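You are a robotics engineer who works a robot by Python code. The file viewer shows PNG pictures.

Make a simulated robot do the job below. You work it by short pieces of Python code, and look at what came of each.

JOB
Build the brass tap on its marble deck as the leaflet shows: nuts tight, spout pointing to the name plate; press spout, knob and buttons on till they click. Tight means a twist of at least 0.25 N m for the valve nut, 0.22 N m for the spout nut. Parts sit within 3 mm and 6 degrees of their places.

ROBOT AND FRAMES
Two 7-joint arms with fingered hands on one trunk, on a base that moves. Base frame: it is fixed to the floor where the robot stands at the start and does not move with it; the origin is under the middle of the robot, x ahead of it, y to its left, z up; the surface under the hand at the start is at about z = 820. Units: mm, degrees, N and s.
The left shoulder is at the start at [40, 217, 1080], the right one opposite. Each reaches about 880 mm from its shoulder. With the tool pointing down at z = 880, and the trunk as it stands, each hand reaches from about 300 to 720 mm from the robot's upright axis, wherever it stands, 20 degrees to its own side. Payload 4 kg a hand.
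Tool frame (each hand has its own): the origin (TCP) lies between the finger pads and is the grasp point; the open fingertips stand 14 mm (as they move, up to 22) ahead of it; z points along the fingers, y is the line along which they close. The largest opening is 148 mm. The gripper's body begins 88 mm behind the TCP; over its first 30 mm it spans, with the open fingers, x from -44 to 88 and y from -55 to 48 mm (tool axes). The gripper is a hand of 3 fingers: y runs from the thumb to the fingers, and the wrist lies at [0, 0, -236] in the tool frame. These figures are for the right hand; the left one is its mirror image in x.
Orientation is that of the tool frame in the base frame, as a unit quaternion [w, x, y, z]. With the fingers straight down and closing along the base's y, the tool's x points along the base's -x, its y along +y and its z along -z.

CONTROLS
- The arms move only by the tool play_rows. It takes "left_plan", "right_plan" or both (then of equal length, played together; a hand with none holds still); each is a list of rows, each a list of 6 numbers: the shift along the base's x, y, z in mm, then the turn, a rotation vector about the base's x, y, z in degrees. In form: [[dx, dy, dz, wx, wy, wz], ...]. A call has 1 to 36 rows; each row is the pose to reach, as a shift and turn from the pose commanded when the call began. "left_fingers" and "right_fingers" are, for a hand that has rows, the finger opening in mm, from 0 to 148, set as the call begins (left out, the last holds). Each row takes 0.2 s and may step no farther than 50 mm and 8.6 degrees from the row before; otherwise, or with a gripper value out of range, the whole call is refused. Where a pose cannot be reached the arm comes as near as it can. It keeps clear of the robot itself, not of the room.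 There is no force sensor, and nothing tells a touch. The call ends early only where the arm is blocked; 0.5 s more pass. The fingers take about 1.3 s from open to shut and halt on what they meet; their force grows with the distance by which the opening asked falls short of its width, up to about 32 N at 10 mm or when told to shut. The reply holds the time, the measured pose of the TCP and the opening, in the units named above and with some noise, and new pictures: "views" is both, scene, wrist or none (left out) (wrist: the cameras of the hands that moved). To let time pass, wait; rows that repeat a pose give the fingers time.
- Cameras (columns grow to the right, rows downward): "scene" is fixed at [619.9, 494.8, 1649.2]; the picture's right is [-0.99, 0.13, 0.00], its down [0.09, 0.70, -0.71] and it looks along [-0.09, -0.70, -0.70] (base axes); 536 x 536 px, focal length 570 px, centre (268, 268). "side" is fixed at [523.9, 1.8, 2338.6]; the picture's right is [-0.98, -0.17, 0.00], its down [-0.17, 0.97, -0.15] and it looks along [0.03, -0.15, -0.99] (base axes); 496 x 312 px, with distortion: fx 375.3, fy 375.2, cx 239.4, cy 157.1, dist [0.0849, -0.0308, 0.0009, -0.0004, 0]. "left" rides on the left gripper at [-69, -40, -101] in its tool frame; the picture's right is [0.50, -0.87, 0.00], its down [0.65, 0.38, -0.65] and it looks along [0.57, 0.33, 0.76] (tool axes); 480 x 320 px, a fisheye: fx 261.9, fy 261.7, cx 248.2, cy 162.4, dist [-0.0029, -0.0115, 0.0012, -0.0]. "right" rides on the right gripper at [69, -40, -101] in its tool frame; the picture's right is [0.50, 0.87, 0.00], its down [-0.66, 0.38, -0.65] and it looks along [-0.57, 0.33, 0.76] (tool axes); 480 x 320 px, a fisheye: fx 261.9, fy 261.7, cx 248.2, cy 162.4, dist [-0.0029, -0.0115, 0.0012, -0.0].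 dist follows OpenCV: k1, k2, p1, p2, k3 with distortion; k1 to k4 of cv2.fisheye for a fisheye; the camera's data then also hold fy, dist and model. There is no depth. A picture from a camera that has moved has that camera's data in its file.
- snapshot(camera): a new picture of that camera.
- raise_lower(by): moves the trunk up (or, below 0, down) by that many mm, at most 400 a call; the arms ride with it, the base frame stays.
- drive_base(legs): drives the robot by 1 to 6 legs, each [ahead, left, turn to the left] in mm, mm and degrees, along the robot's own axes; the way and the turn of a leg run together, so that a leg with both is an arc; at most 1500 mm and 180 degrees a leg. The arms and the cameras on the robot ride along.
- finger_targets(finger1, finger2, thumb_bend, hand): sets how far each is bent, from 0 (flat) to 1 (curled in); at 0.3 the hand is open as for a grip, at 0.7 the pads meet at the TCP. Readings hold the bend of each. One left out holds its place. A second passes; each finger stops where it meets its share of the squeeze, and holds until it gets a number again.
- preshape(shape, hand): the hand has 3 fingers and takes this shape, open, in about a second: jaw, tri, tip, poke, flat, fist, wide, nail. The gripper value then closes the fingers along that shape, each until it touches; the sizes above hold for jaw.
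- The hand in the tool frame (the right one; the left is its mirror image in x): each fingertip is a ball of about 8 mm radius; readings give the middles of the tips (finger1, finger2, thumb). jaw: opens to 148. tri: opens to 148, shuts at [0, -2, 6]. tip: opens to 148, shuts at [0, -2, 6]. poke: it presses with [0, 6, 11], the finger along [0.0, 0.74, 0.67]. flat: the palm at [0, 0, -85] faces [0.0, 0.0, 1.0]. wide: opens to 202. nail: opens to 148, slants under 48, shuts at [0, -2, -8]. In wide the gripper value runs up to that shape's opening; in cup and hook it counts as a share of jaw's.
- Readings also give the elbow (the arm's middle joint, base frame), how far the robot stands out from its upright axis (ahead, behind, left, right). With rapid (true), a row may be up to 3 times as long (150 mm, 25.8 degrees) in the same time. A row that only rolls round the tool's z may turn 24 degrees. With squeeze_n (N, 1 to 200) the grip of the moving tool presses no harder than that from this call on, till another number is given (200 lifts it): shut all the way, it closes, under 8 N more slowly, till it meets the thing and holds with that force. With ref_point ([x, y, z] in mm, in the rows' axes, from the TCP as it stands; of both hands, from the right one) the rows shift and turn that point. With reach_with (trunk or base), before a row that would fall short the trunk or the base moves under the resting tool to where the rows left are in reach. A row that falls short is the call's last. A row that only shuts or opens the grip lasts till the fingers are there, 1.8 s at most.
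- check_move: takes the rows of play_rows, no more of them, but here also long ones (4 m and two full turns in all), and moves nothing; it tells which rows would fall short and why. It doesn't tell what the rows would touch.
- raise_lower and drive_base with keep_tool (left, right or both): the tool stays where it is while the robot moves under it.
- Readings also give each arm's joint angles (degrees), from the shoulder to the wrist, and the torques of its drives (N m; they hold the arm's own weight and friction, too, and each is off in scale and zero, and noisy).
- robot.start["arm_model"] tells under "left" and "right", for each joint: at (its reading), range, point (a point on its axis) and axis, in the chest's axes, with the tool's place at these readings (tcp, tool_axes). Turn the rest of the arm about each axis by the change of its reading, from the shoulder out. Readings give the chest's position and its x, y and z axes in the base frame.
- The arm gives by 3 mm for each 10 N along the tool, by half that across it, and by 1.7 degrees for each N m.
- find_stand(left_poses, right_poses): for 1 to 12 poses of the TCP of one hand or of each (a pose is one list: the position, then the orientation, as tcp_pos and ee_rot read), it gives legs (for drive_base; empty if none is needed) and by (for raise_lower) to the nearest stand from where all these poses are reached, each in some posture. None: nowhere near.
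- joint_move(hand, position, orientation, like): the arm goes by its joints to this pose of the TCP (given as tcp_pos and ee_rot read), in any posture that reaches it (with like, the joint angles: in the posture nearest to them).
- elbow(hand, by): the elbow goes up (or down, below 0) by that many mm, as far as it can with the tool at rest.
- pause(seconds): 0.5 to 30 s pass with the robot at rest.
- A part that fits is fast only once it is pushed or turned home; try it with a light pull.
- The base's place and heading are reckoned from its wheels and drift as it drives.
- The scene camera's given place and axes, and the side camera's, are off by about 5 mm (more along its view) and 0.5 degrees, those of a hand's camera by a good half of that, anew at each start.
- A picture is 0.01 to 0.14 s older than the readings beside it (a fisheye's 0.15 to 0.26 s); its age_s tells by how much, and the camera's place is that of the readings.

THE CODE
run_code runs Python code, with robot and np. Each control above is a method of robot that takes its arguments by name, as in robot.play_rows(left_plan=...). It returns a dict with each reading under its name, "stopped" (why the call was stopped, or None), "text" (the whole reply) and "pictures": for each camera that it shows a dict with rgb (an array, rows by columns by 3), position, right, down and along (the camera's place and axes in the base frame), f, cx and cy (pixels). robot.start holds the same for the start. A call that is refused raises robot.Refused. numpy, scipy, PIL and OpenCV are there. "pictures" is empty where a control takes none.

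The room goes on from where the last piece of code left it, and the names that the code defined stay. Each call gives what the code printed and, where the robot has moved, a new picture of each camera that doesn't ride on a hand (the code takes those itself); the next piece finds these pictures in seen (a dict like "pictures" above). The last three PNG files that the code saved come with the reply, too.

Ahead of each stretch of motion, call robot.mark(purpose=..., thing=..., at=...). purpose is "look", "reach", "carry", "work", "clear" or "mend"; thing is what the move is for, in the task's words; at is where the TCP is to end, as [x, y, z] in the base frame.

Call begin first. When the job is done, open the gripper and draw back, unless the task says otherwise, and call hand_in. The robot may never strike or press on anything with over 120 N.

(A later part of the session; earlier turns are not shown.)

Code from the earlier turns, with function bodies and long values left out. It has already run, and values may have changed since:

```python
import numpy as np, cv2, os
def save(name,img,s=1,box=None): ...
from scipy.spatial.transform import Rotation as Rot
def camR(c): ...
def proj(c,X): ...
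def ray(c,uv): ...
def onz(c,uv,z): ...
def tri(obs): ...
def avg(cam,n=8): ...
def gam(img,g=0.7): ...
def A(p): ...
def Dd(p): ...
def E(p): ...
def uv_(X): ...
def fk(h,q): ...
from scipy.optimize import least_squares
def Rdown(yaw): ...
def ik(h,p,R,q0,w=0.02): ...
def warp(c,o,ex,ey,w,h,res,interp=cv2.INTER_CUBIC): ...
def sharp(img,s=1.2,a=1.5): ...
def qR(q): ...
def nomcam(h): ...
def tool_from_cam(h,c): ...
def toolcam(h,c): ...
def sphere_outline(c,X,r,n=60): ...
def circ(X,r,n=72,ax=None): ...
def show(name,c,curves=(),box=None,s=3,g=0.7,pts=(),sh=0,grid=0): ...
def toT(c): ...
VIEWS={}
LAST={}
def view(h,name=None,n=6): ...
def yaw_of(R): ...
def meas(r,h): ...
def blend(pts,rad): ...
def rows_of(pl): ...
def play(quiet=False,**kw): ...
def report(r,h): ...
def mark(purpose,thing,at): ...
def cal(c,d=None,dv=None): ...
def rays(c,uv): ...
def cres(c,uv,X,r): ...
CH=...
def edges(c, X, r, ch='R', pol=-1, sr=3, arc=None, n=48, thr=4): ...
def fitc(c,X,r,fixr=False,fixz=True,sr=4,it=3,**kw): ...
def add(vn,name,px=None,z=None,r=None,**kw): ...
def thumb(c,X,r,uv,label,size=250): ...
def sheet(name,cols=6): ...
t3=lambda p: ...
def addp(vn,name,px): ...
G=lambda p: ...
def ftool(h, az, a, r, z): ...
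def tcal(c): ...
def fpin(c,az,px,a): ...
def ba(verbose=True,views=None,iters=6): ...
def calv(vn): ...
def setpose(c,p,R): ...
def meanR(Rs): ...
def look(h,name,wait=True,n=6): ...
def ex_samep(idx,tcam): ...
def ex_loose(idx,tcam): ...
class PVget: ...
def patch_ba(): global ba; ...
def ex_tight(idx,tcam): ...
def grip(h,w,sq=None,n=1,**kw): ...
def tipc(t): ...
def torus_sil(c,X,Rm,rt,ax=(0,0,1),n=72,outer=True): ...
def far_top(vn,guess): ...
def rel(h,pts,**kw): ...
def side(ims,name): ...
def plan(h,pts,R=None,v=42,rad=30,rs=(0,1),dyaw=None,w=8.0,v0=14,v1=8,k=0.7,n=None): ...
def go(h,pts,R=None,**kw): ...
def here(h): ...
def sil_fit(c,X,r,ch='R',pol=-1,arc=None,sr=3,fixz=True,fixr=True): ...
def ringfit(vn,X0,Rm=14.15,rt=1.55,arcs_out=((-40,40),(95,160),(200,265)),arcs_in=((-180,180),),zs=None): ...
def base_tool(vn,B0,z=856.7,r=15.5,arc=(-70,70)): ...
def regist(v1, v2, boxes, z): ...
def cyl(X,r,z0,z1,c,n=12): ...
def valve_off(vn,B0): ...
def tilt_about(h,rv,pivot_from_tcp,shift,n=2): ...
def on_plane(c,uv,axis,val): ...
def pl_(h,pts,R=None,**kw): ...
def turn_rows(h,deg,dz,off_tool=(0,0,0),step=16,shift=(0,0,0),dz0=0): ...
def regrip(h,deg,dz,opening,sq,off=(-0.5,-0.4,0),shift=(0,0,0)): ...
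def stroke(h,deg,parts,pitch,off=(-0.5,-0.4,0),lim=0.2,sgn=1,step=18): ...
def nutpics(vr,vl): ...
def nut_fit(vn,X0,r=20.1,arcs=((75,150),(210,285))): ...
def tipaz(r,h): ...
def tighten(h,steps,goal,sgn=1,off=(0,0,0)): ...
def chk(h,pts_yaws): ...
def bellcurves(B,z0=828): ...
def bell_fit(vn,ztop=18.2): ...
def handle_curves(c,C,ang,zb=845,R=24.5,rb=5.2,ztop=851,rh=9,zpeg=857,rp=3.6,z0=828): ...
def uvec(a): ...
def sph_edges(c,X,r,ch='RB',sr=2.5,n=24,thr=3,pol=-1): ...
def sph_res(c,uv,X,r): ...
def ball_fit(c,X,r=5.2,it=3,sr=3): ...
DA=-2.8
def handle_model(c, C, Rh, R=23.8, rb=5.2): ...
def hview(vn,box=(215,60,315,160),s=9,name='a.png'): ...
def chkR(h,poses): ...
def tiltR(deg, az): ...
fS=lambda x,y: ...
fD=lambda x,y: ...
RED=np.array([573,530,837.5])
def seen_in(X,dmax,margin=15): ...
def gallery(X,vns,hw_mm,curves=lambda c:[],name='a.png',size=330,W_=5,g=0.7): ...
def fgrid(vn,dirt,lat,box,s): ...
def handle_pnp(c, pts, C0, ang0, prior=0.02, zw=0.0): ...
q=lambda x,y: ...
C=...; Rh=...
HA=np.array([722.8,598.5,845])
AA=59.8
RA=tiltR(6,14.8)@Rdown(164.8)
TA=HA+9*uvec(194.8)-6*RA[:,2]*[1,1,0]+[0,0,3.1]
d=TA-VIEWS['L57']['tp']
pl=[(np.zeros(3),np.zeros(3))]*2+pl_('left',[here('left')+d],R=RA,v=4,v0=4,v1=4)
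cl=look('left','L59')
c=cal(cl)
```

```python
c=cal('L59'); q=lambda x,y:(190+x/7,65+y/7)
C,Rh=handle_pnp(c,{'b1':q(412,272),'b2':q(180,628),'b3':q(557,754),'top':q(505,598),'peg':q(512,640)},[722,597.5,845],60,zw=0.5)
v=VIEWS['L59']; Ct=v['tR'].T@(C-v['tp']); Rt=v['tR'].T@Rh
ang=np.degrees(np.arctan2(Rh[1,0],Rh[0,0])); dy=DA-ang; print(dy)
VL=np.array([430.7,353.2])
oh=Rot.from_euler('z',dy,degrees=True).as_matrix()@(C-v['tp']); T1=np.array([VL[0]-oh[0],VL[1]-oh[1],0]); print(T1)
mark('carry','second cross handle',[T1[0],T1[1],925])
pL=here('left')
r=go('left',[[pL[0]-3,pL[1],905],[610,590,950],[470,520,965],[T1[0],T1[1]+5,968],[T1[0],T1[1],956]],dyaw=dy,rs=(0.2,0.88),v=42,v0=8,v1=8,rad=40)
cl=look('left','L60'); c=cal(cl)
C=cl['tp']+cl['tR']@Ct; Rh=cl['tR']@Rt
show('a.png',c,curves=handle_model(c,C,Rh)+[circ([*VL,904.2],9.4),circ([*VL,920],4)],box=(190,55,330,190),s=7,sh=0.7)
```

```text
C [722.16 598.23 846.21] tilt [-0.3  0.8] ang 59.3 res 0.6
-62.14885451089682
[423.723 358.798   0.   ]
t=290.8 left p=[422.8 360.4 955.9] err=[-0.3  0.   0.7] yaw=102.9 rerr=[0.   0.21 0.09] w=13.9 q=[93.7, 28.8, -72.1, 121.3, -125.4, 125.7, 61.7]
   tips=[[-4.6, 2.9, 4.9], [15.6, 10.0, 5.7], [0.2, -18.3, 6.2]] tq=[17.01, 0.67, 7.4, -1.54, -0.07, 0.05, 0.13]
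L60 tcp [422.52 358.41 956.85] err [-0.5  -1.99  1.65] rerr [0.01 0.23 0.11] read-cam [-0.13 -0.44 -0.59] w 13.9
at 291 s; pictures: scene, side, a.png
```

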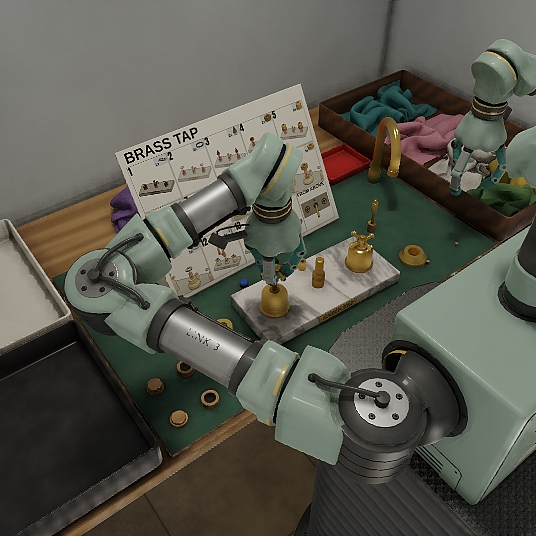

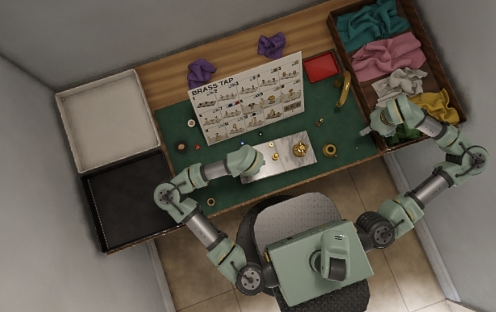

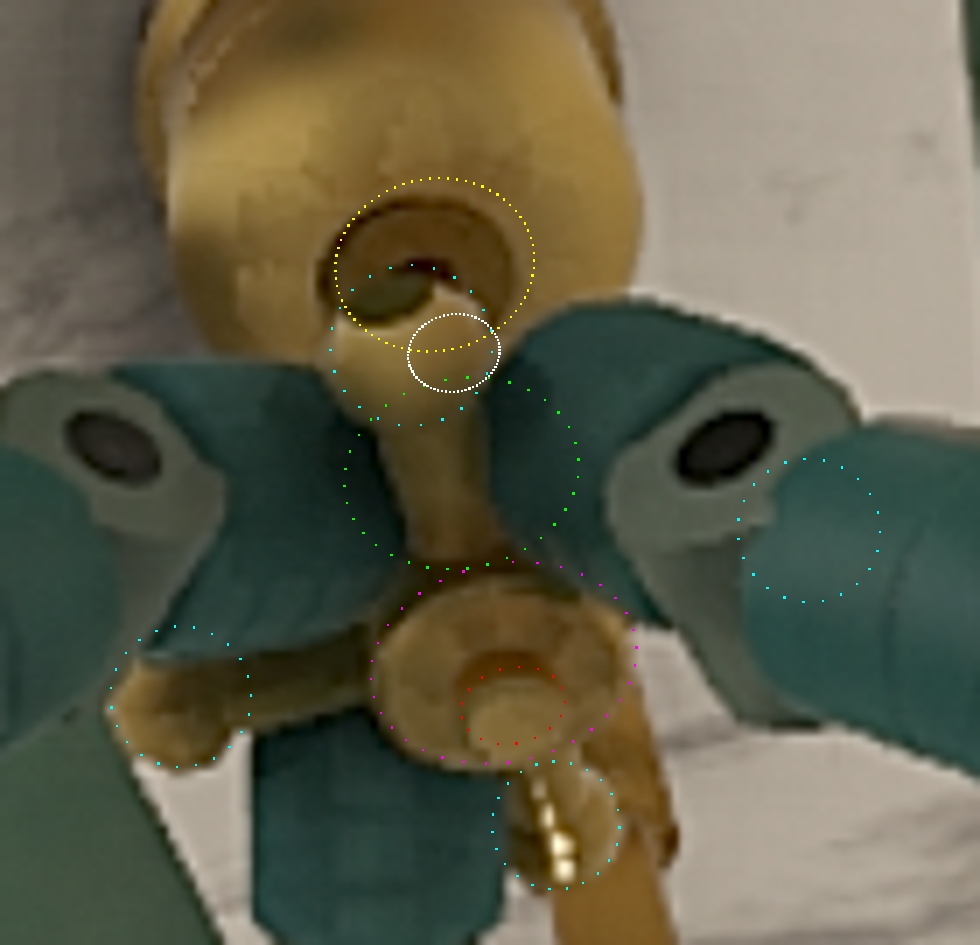

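```python
c=cal('L60'); tp=VIEWS['L60']['tp']; q=lambda x,y:(190+x/7,55+y/7)
T_,r_,uv,e=fitc(c,C+6*Rh[:,2],9.4,ch='R',sr=3,pol=-1,fixr=True); print('top',(T_-C-6*Rh[:,2]).round(2),len(uv),e, proj(c,T_))
pts={'top':proj(c,T_),'peg':q(514,722)}
for k in (1,2,3):
    b=C+23.8*(np.cos(k*np.pi/2)*Rh[:,0]+np.sin(k*np.pi/2)*Rh[:,1]); X,n_,e=ball_fit(c,b); print(k,(X-b).round(2),n_,round(e,2),((proj(c,X)-[190,55])*7).round())
X,r_,uv,e=fitc(c,[*VL,904.2],9.4,ch='R',sr=4,pol=1,arc=(-100,100),fixr=True); print('bell hole',(X-tp).round(2),X.round(2),len(uv),e)
X2,r_,uv,e=fitc(c,[*VL,859.7],27.5,ch='RB',sr=4,arc=(-60,60),fixr=True,n=96); print('bell rim',(X2-tp).round(2),X2.round(2),len(uv),e)
show('a.png',c,box=(195,80,295,190),s=9,sh=0.9,g=0.6)
s=view('scene','S12'); cS=cal('S12'); uv=proj(cS,C)
show('b.png',cS,curves=handle_model(cS,C,Rh)+[circ([*VL,904.2],9.4)],box=(uv[0]-25,uv[1]-22,uv[0]+25,uv[1]+35),s=14,sh=0.7)
```

```text
top [-0.07 -1.04  0.  ] 30 0.37723442015617614 [262.517 151.884]
1 [-0.15 -0.86  0.  ] 10 0.27 [413. 357.]
2 [-0.33 -1.68  0.  ] 8 0.36 [185. 713.]
3 [ 0.28 -2.34  0.  ] 7 0.25 [566. 843.]
bell hole [  6.07  -6.26 -52.65] [428.59 352.15 904.2 ] 27 0.1627646397561945
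bell rim [  6.01  -6.23 -97.15] [428.53 352.18 859.7 ] 33 0.12039843149285229
at 291 s; pictures: a.png, b.png
```

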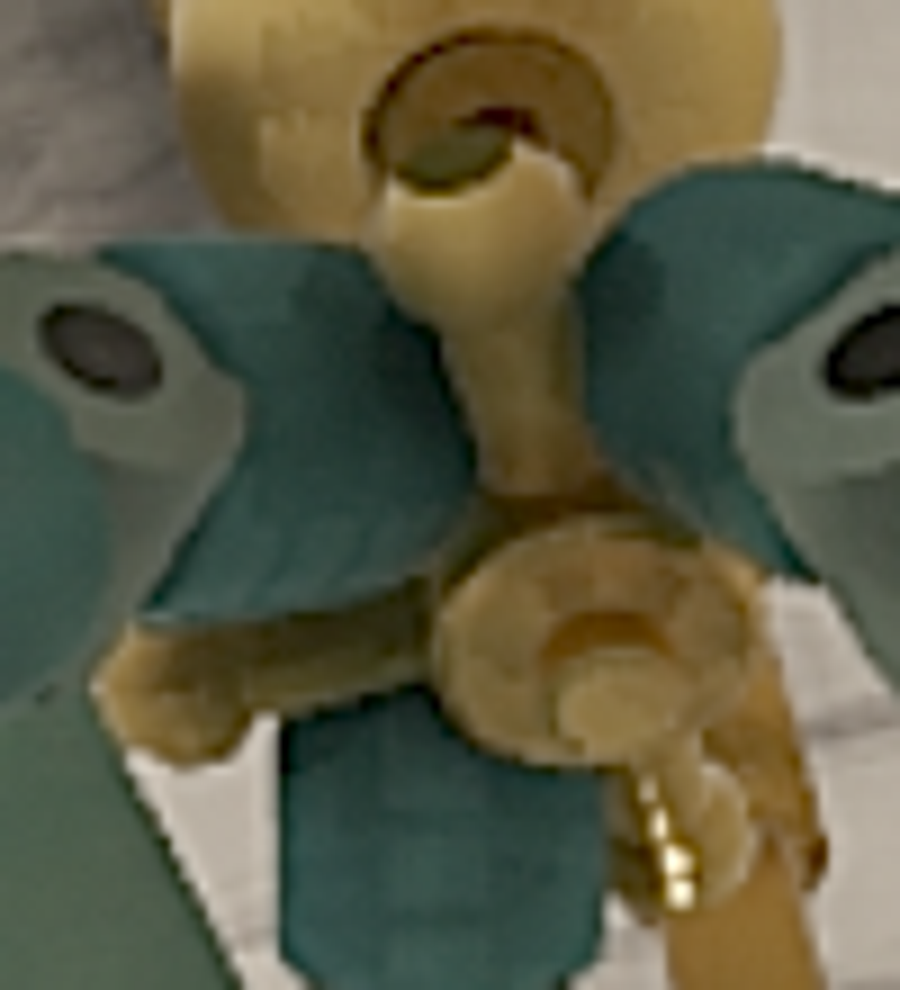

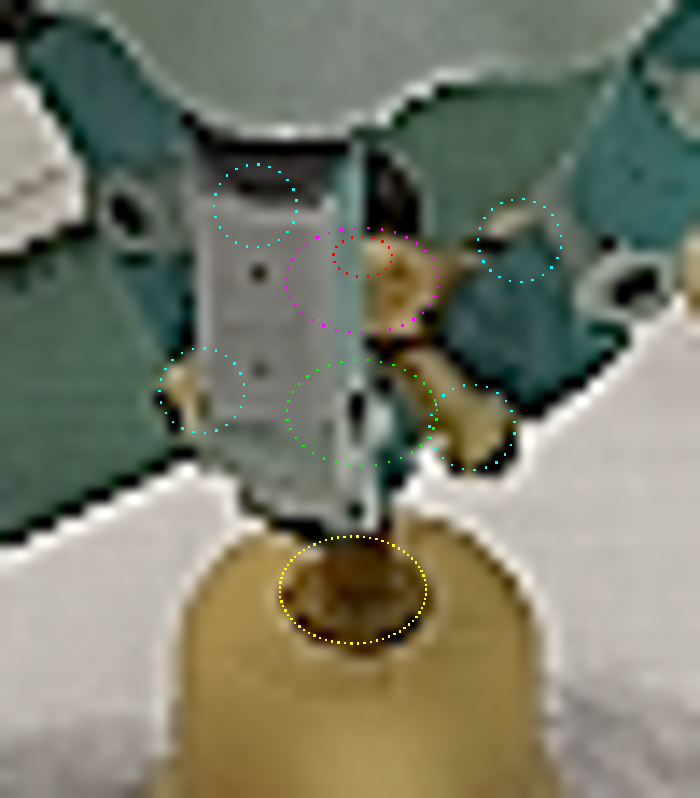

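```python
q9=lambda x,y:(195+x/9,80+y/9)
C0=C.copy()
C,Rh=handle_pnp(c,{'b1':q9(483,222),'b2':q9(180,688),'b3':q9(683,845),'top':q9(605,645),'peg':q9(620,705)},C0,-2.8,zw=0.1)
print('foot rel',(C-17*Rh[:,2]-tp).round(2),'C rel',(C-tp).round(2))
i2=show(None,c,curves=handle_model(c,C,Rh),box=(195,80,295,190),s=8,sh=0.9,g=0.6)
c59=cal('L59'); v=VIEWS['L59']; i1=show(None,c59,curves=handle_model(c59,v['tp']+v['tR']@Ct,v['tR']@Rt),box=(195,80,295,190),s=8,sh=0.9,g=0.5)
side([i1,i2],'a.png')
cr=view('right','R43'); cR=cal('R43'); uv=proj(cR,C); print(uv)
show('b.png',cR,curves=handle_model(cR,C,Rh)+[circ([*VL,904.2],9.4)],box=(uv[0]-25,uv[1]-35,uv[0]+25,min(320,uv[1]+15)),s=14,sh=0.7)
```

```text
C [430.01 355.5  958.83] tilt [1.9 0.2] ang -2.0 res 0.51
foot rel [  7.42  -2.36 -15.01] C rel [ 7.49 -2.91  1.98]
[191.857 335.454]
at 291 s; pictures: a.png, b.png
```

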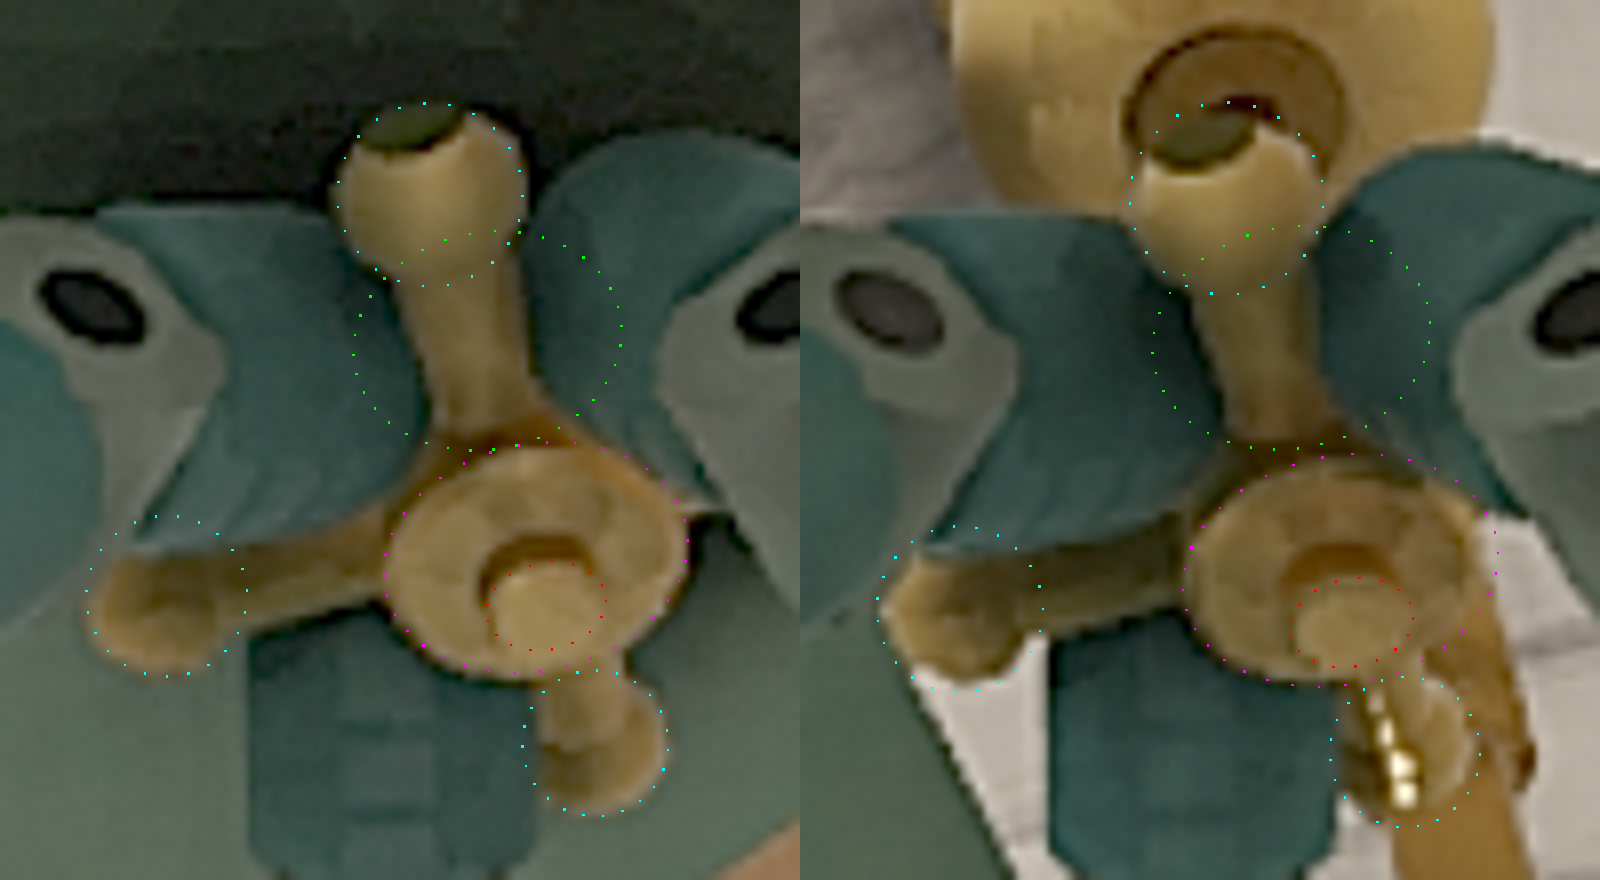

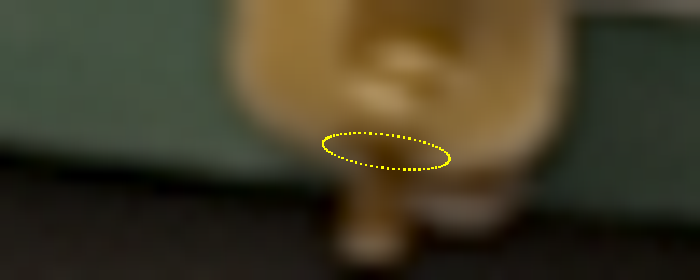

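```python
v=VIEWS['L60']; Rh=Rot.from_rotvec(np.radians([1.4,-0.3,0])).as_matrix()@Rot.from_euler('z',-2.4,degrees=True).as_matrix()
C=v['tp']+np.array([6.35,-7.05,-3.3]); Ct=v['tR'].T@(C-v['tp']); Rt=v['tR'].T@Rh
r=rel('left',[[0.2,0.3,-14.5]],v=7,v0=7,v1=3)
cl=look('left','L61'); tp=cl['tp']; c=cal(cl); hview('L61',box=(195,55,305,190),s=7)
X2,r_,uv,e=fitc(c,[428.6,352.2,859.7],27.5,ch='RB',sr=4,arc=(-60,60),fixr=True,n=96); print('bell rim',(X2-tp).round(2),X2.round(2),len(uv),e)
X,r_,uv,e=fitc(c,[X2[0],X2[1],904.2],9.4,ch='R',sr=3,pol=1,arc=(-100,100),fixr=True); print('bell hole',(X-tp).round(2),X.round(2),len(uv),e)
```

```text
t=292.3 left p=[423.2 359.4 942.5] err=[-0.  -1.3  1.8] yaw=102.9 rerr=[0.12 0.19 0.09] w=14.0 q=[92.0, 28.9, -73.0, 122.1, -126.7, 124.5, 62.4]
   tips=[[-4.6, 2.9, 4.9], [14.8, 8.7, 5.7], [0.2, -18.3, 6.2]] tq=[16.3, 0.63, 7.51, -0.92, -0.23, -0.11, 0.23]
L61 tcp [423.25 358.51 942.25] err [ 0.03 -2.19  1.55] rerr [0.04 0.2  0.06] read-cam [-0.01  0.74  0.24] w 14.0
foot [429.7  351.88 921.96] top shift [ 0.53 -0.33  0.  ] 20 0.32 arm angle -2.4
bell rim [  6.37  -5.97 -82.55] [429.62 352.54 859.7 ] 33 0.11518177077083802
bell hole [  6.24  -5.79 -38.05] [429.5  352.72 904.2 ] 16 0.275977881671128
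at 293 s; pictures: scene, side, a.png
```

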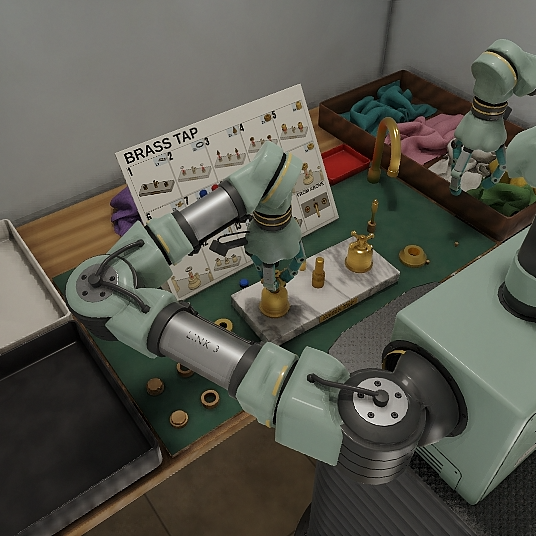

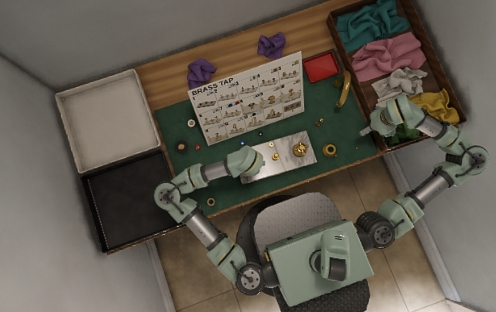

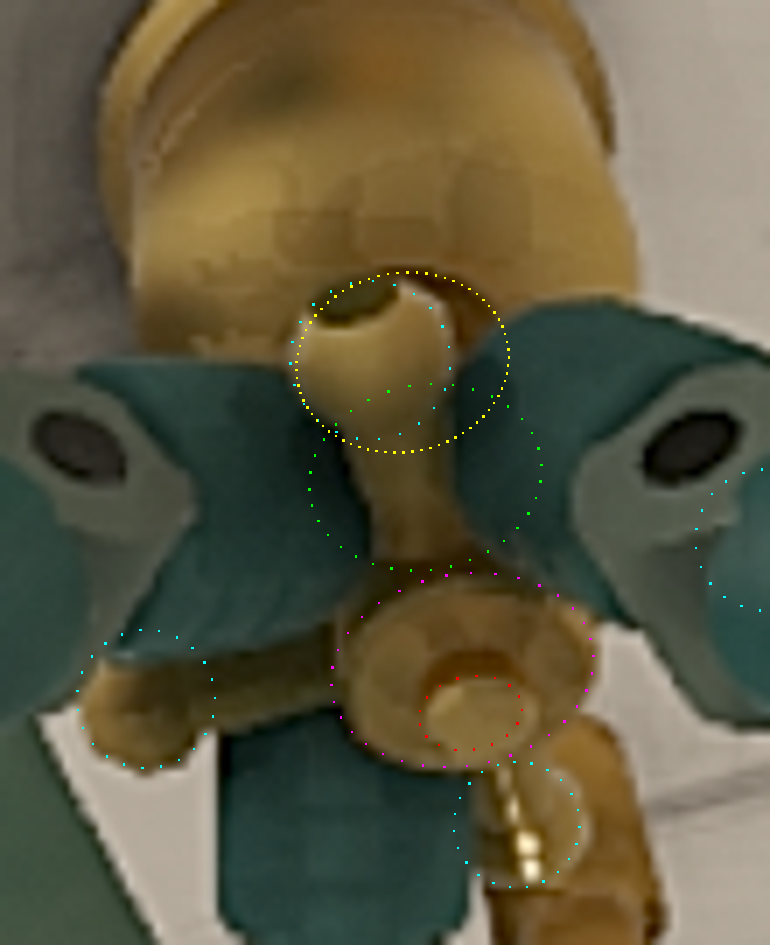

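```python
mark('work','second cross handle',[423,359,925])
r=rel('left',[[0.1,0.7,-1],[0.1,0.7,-6]],v=3,v0=3,v1=3,rad=0.5)
cl=look('left','L62'); print(LAST['r']['left_joint torques'],cl['tips']); hview('L62',box=(195,55,305,190),s=7)
```

```text
t=293.7 left p=[424.4 360.3 936.5] err=[ 1.1 -1.1  1.8] yaw=102.9 rerr=[0.12 0.19 0.09] w=14.0 q=[91.3, 29.2, -73.3, 122.4, -127.2, 124.0, 62.6]
   tips=[[-4.6, 2.9, 4.9], [14.8, 8.7, 5.7], [0.2, -18.3, 6.2]] tq=[16.29, 0.18, 7.37, -0.74, -0.2, -0.1, 0.19]
L62 tcp [424.02 359.8  935.8 ] err [ 0.7  -1.59  1.1 ] rerr [-0.    0.22  0.03] read-cam [ 0.43 -0.1   1.01] w 14.0
[16.83, 0.25, 7.57, -1.03, -0.12, -0.02, 0.15] [[ -4.6   2.9   4.9]
 [ 14.8   8.7   5.7]
 [  0.2 -18.3   6.2]]
foot [430.45 353.16 915.5 ] top shift [ 0.51 -0.24 -0.  ] 22 0.37 arm angle -2.5
at 294 s; pictures: scene, side, a.png
```

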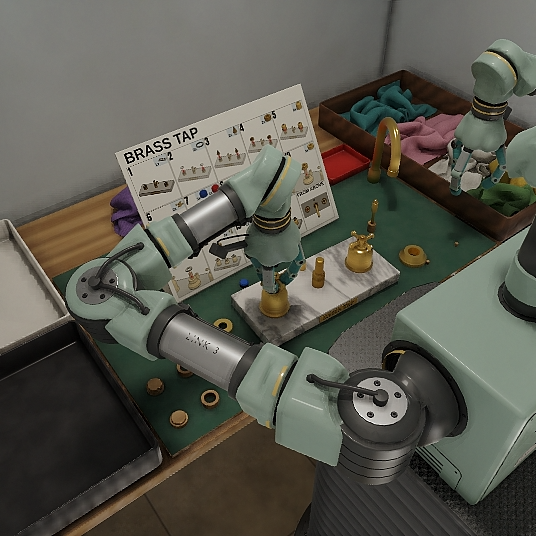

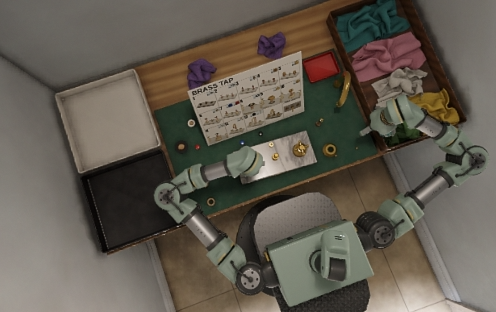

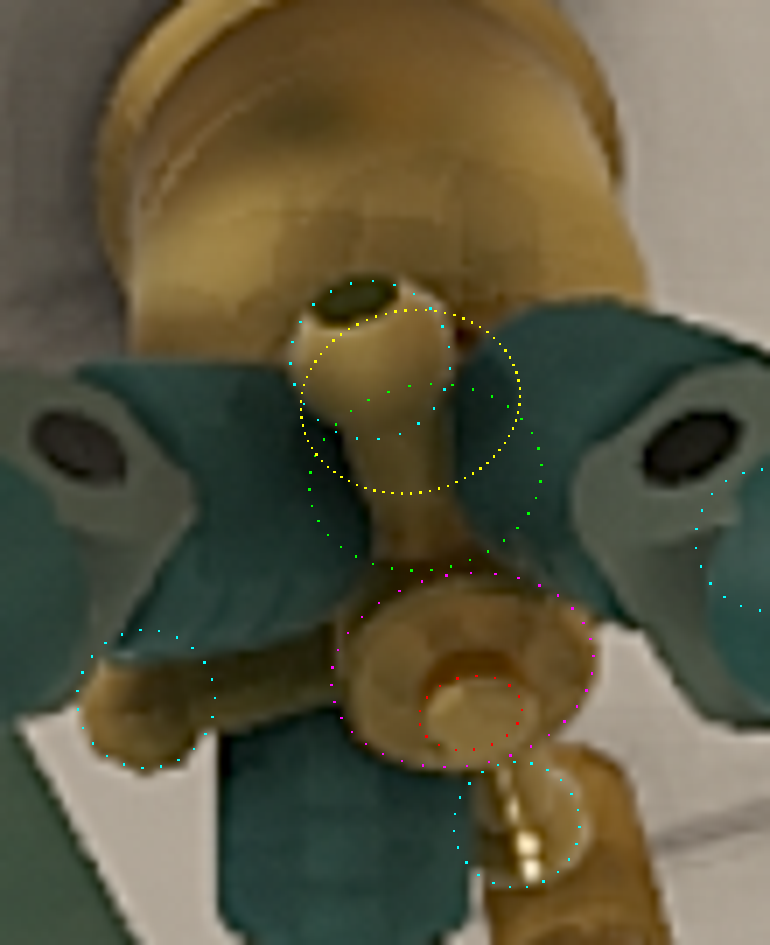

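```python
r=rel('left',[[0,-0.2,-12.0]],v=4,v0=4,v1=2)
cl=look('left','L63'); print(LAST['r']['left_joint torques'],cl['tips']); hview('L63',box=(195,55,305,190),s=7)
print(seen_in(RED,260))
```

```text
t=295.3 left p=[423.7 359.9 923.7] err=[ 0.4 -1.3  1. ] yaw=103.0 rerr=[0.12 0.2  0.2 ] w=13.9 q=[90.0, 29.3, -74.1, 122.9, -128.3, 123.1, 63.2]
   tips=[[-4.6, 2.9, 4.9], [14.8, 8.7, 5.7], [0.2, -18.3, 6.2]] tq=[16.24, 0.41, 7.59, -0.8, -0.38, -0.36, 0.19]
L63 tcp [423.81 358.98 923.85] err [ 0.49 -2.22  1.15] rerr [0.   0.27 0.08] read-cam [-0.    0.57 -0.42] w 13.9
[16.75, -0.16, 7.78, -1.18, -0.36, -0.29, 0.16] [[ -4.6   2.9   4.9]
 [ 14.8   8.7   5.7]
 [  0.2 -18.3   6.2]]
foot [430.23 352.34 903.55] top shift [ 0.41 -0.2   0.  ] 27 0.39 arm angle -2.4
[(173, 'L48', 48), (173, 'L49', 48), (196, 'L54', 42), (197, 'L47', 40), (201, 'L20', 48), (201, 'L21', 48), (205, 'L10', 47), (227, 'L8', 42)]
at 296 s; pictures: scene, side, a.png
```

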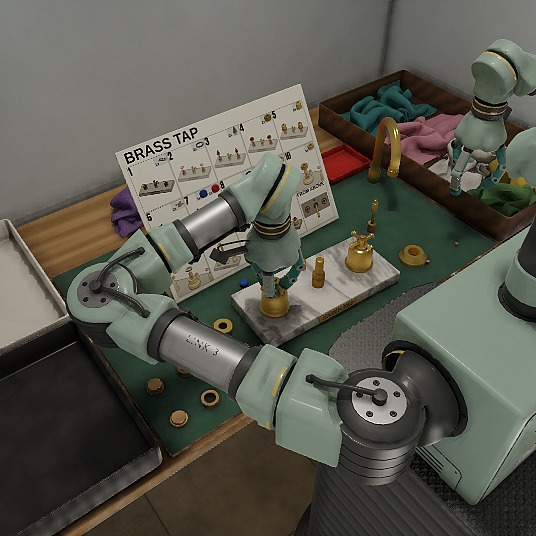

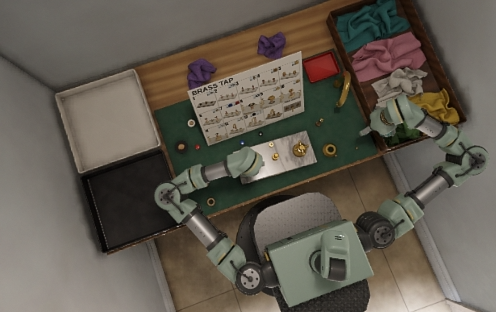

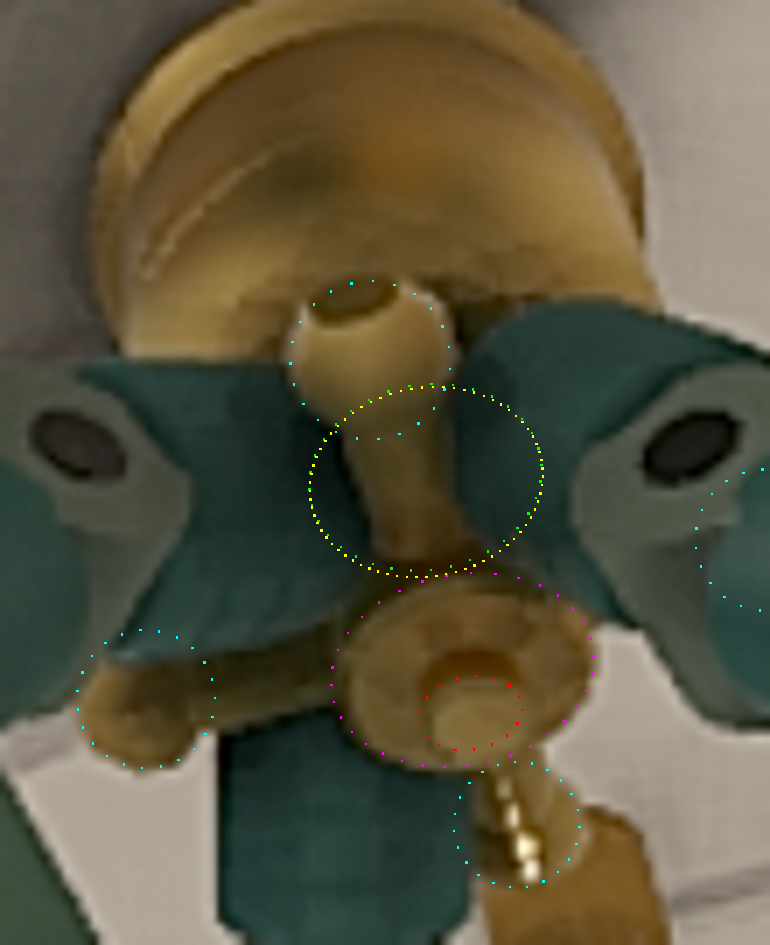

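```python
mark('clear','second cross handle',[424,359,955])
p=here('left')
pl=[(np.zeros(3),np.zeros(3))]*3+pl_('left',[[p[0],p[1],953]],v=16,v0=8,v1=16)
r=play(left=pl,left_fingers=30,quiet=True)
RED=np.array([573.6,529.6,838.3])
mark('reach','red button',[RED[0],RED[1],842])
r=go('left',[[p[0]+5,p[1]+20,960],[520,530,945],[RED[0],RED[1],905],[RED[0],RED[1],866]],R=Rdown(60),rs=(0.05,0.7),v=42,v0=20,v1=6,rad=35)
cl=look('left','L64'); c=cal(cl)
def btn_curves(X,z0=828): return [circ([X[0],X[1],z0+10.3],7,30),circ([X[0],X[1],z0+8.5],8.8,36),circ([X[0],X[1],z0],8.8,36)]
show('a.png',c,curves=btn_curves(RED),s=2)
show('b.png',c,curves=btn_curves(RED),box=(205,70,285,150),s=10,sh=0.7)
```

```text
t=300.9 left p=[572.4 531.1 865.7] err=[-0.5 -0.1  0.5] yaw=59.9 rerr=[-0.2   0.11 -0.09] w=30.4 q=[94.2, 40.8, -93.1, 88.0, -121.7, 108.7, -18.6]
   tips=[[-19.1, 11.1, 6.2], [19.6, 12.1, 6.4], [0.9, -22.8, 5.5]] tq=[18.35, -0.01, 8.44, -0.58, -0.15, -0.02, 0.21]
L64 tcp [572.02 530.59 865.2 ] err [-0.88 -0.61  0.  ] rerr [-0.26  0.07 -0.1 ] read-cam [1.04 0.1  0.16] w 30.4
at 301 s; pictures: scene, side, a.png, b.png
```

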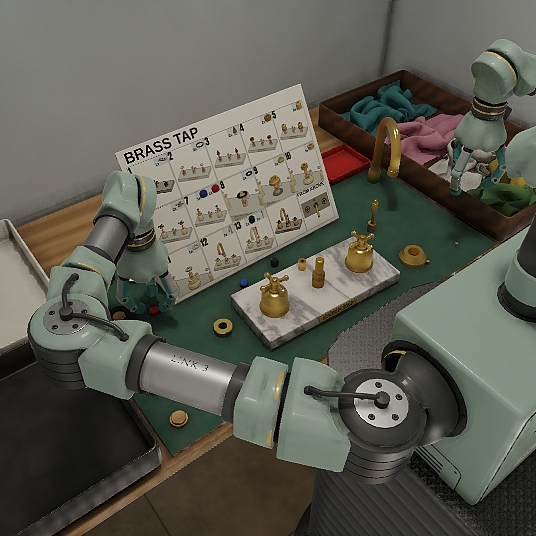

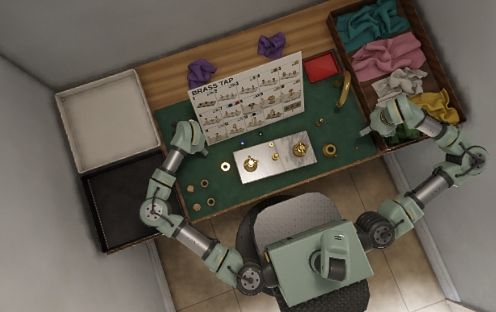

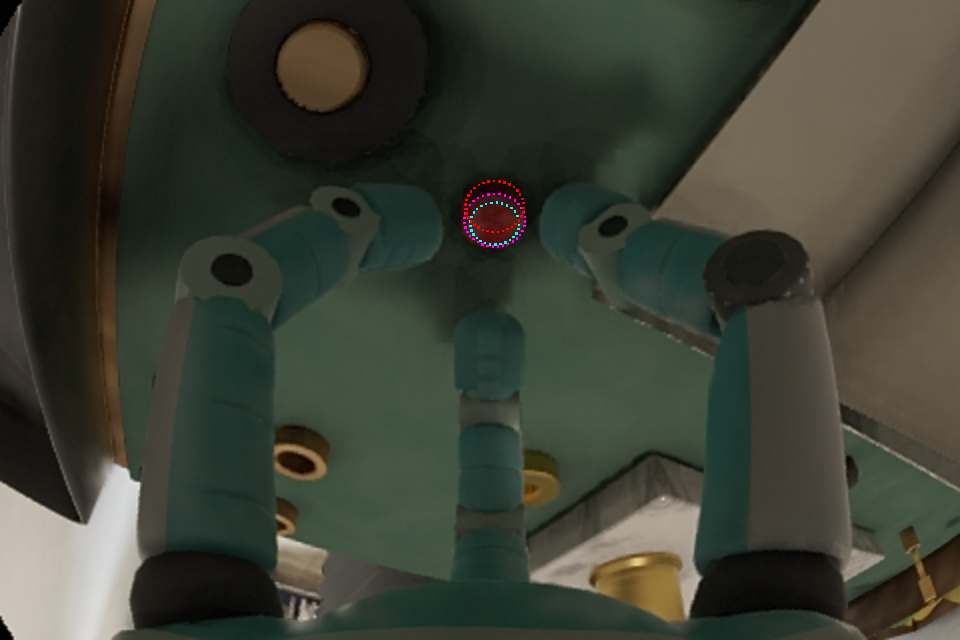

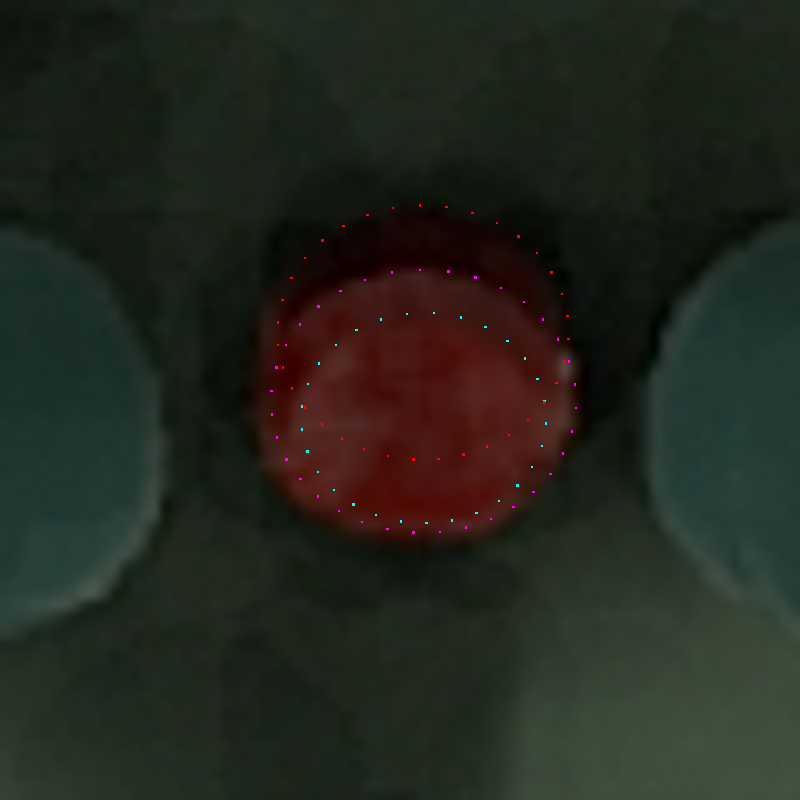

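```python
RED=np.array([573.2,529.9,838.3])
r=rel('left',[[1.4,-0.7,-23.2]],v=10,v0=8,v1=3,f=27)
cl=look('left','L65'); c=cal(cl); print(LAST['r']['left_joint torques'],cl['tips'])
CH['RG']=[1,-1,0]; CH['BG']=[0,-1,1]
X,r_,uv,e=fitc(c,[RED[0],RED[1],836.5],9,ch='RG',sr=3,arc=(60,300)); print(X,r_,len(uv),e,(X-cl['tp']).round(2))
show('b.png',c,curves=btn_curves(X),box=(195,80,295,170),s=9,sh=0.7,g=0.5)
```

```text
t=302.5 left p=[574.6 528.8 843.4] err=[ 0.3 -1.7  1.4] yaw=59.9 rerr=[-0.26  0.01 -0.09] w=26.5 q=[91.7, 40.6, -93.1, 87.5, -122.3, 106.3, -17.5]
   tips=[[-17.7, 9.8, 5.0], [18.4, 10.2, 5.4], [-0.3, -19.5, 6.1]] tq=[16.68, 0.03, 7.54, -0.49, -0.14, -0.03, 0.23]
L65 tcp [574.53 529.27 843.97] err [ 0.23 -1.23  1.97] rerr [-0.28  0.05 -0.07] read-cam [ 0.22 -1.54 -1.11] w 28.2
[17.56, -0.64, 6.77, -0.79, -0.1, 0.03, 0.13] [[-17.7   9.8   5. ]
 [ 17.7  11.1   5.2]
 [  1.1 -20.7   6.2]]
[573.495 529.355 836.5  ] 9.199103635770252 31 0.2074291419924228 [-1.03  0.08 -7.47]
at 303 s; pictures: scene, side, b.png
```

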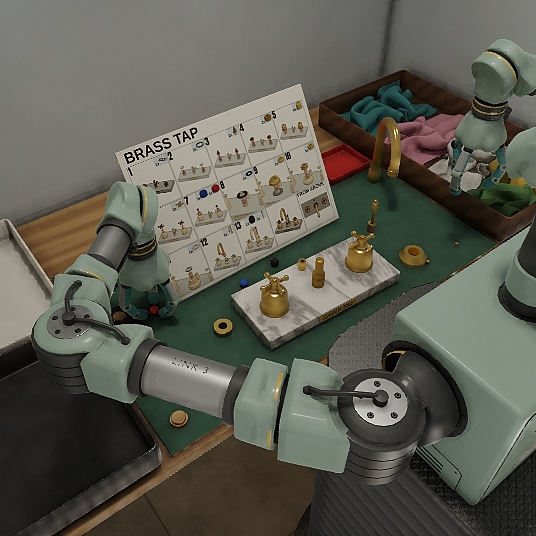

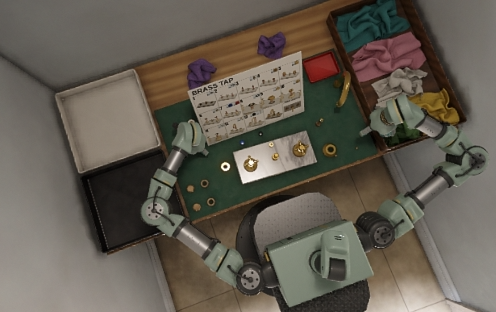

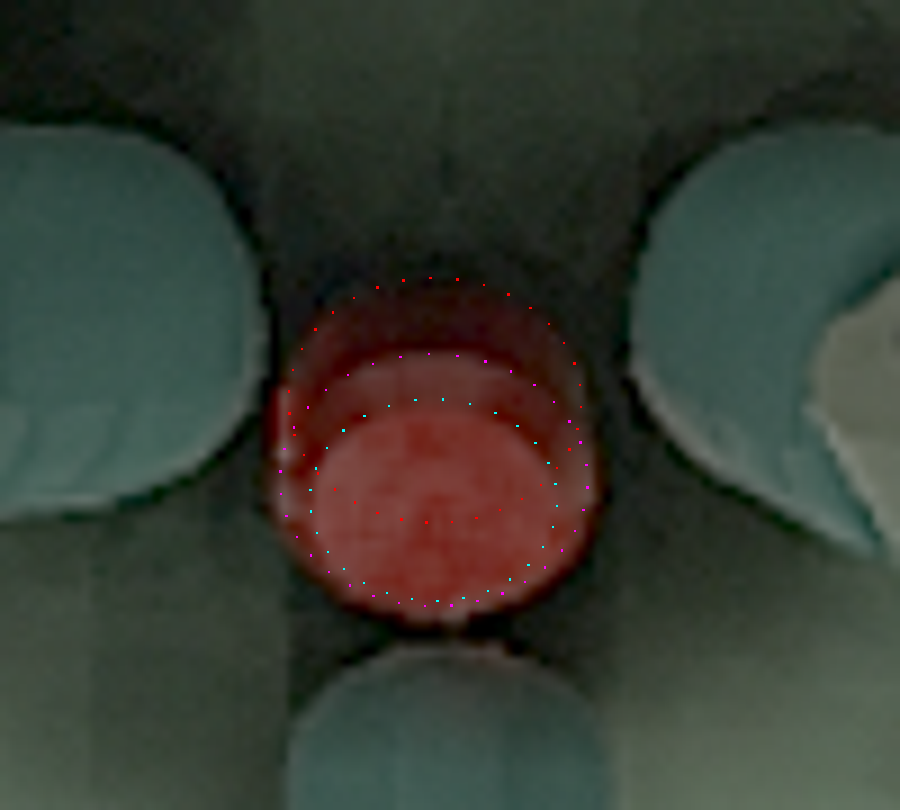

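```python
r=grip('left',0,4)
cl=look('left','L66'); c=cal(cl); print(LAST['r']['left_joint torques'],cl['tips'],tipc(cl['tips']))
X,r_,uv,e=fitc(c,[RED[0],RED[1],836.5],9,ch='RG',sr=3,arc=(60,300)); print(X,r_,len(uv),e,(X-cl['tp']).round(2))
show('b.png',c,curves=btn_curves(X),box=(195,80,295,170),s=9,sh=0.7,g=0.5)
```

```text
t=303.8 left p=[573.8 530.7 844.7] err=[-0.5  0.2  2.7] yaw=59.9 rerr=[-0.26  0.01 -0.09] w=9.3 q=[91.8, 40.5, -93.0, 87.4, -122.3, 106.3, -17.6]
   tips=[[-13.3, 8.0, 7.3], [13.4, 7.6, 7.2], [-0.3, -13.7, 6.4]] tq=[15.84, -0.47, 6.29, -0.86, -0.15, -0.02, 0.16]
L66 tcp [575.07 529.64 843.91] err [ 0.77 -0.86  1.91] rerr [-0.29  0.01 -0.09] read-cam [ 0.56  0.02 -1.52] w 14.2
[16.44, 0.85, 7.08, -0.19, -0.08, 0.05, 0.2] [[-12.1   7.    4.2]
 [ 13.    7.2   5.4]
 [ -0.7 -14.1   5.6]] (array([0.505, 0.181, 5.067]), np.float64(6.331495332428725))
[574.665 529.343 836.5  ] 9.124255108951234 22 0.28683506987314406 [-0.41 -0.29 -7.41]
at 304 s; pictures: scene, side, b.png
```

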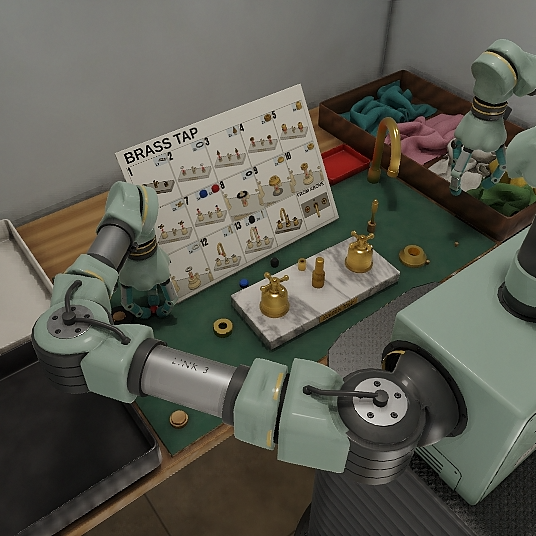

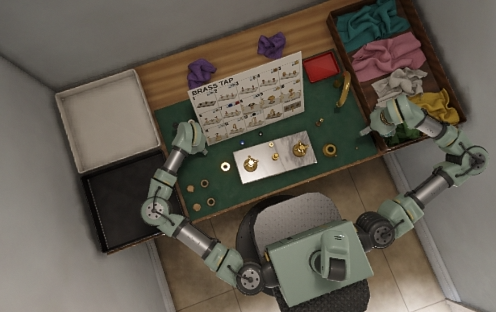

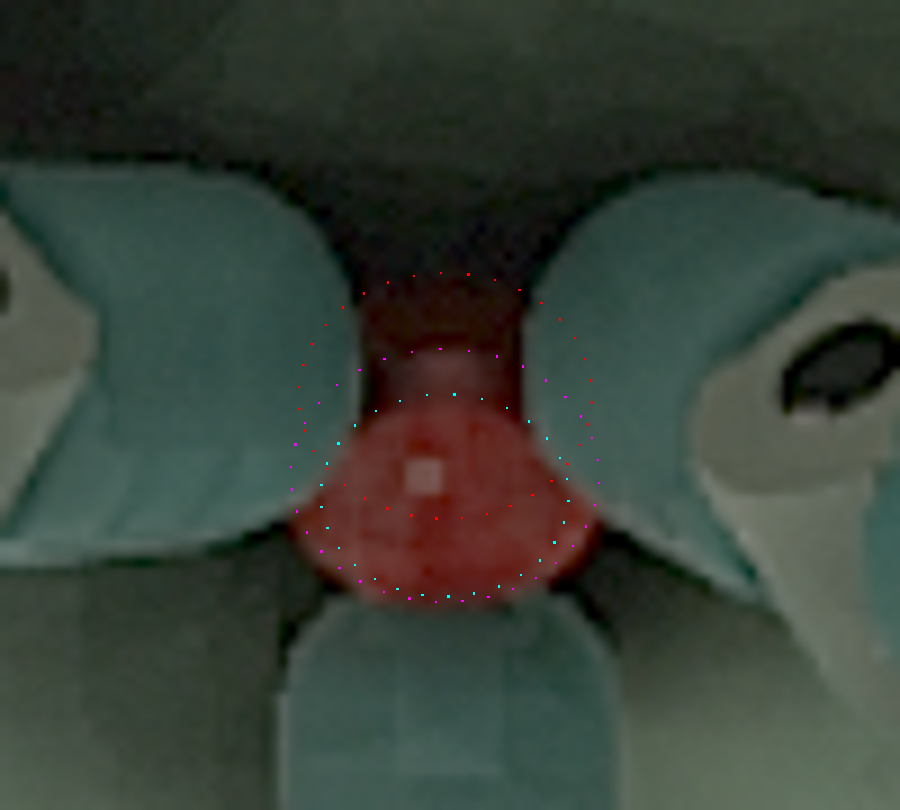

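```python
mark('carry','red button',[430,353,942])
r=rel('left',[[0,0,18]],v=8,v0=6,v1=6)
cl=look('left','L67'); c=cal(cl); print(cl['tips'],tipc(cl['tips']))
X,r_,uv,e=fitc(c,cl['tp']+[-0.4,-0.3,-7.4],9.1,ch='RG',sr=3,arc=(100,260),fixr=True); print(len(uv),e,(X-cl['tp']).round(2))
show('b.png',c,curves=btn_curves(cl['tp']+[-0.4,-0.3,0],cl['tp'][2]-15.9),box=(195,80,295,170),s=9,sh=0.7,g=0.5)
```

```text
t=305.4 left p=[574.5 529.9 860. ] err=[ 0.2 -0.6  0. ] yaw=59.9 rerr=[-0.2   0.11 -0.09] w=14.4 q=[93.8, 40.5, -93.3, 87.3, -121.6, 108.1, -18.6]
   tips=[[-12.1, 7.0, 4.2], [13.0, 7.2, 5.4], [-0.7, -14.1, 5.6]] tq=[19.4, -0.73, 7.98, -0.82, -0.03, 0.15, 0.12]
L67 tcp [573.93 529.57 861.77] err [-0.37 -0.93  1.77] rerr [-0.24  0.17 -0.06] read-cam [ 0.87 -0.3  -2.78] w 14.4
[[-12.1   7.    4.2]
 [ 13.    7.2   5.4]
 [ -0.7 -14.1   5.6]] (array([0.505, 0.181, 5.067]), np.float64(6.331495332428725))
21 0.3408303390836079 [-0.39 -0.03 -7.4 ]
at 306 s; pictures: scene, side, b.png
```

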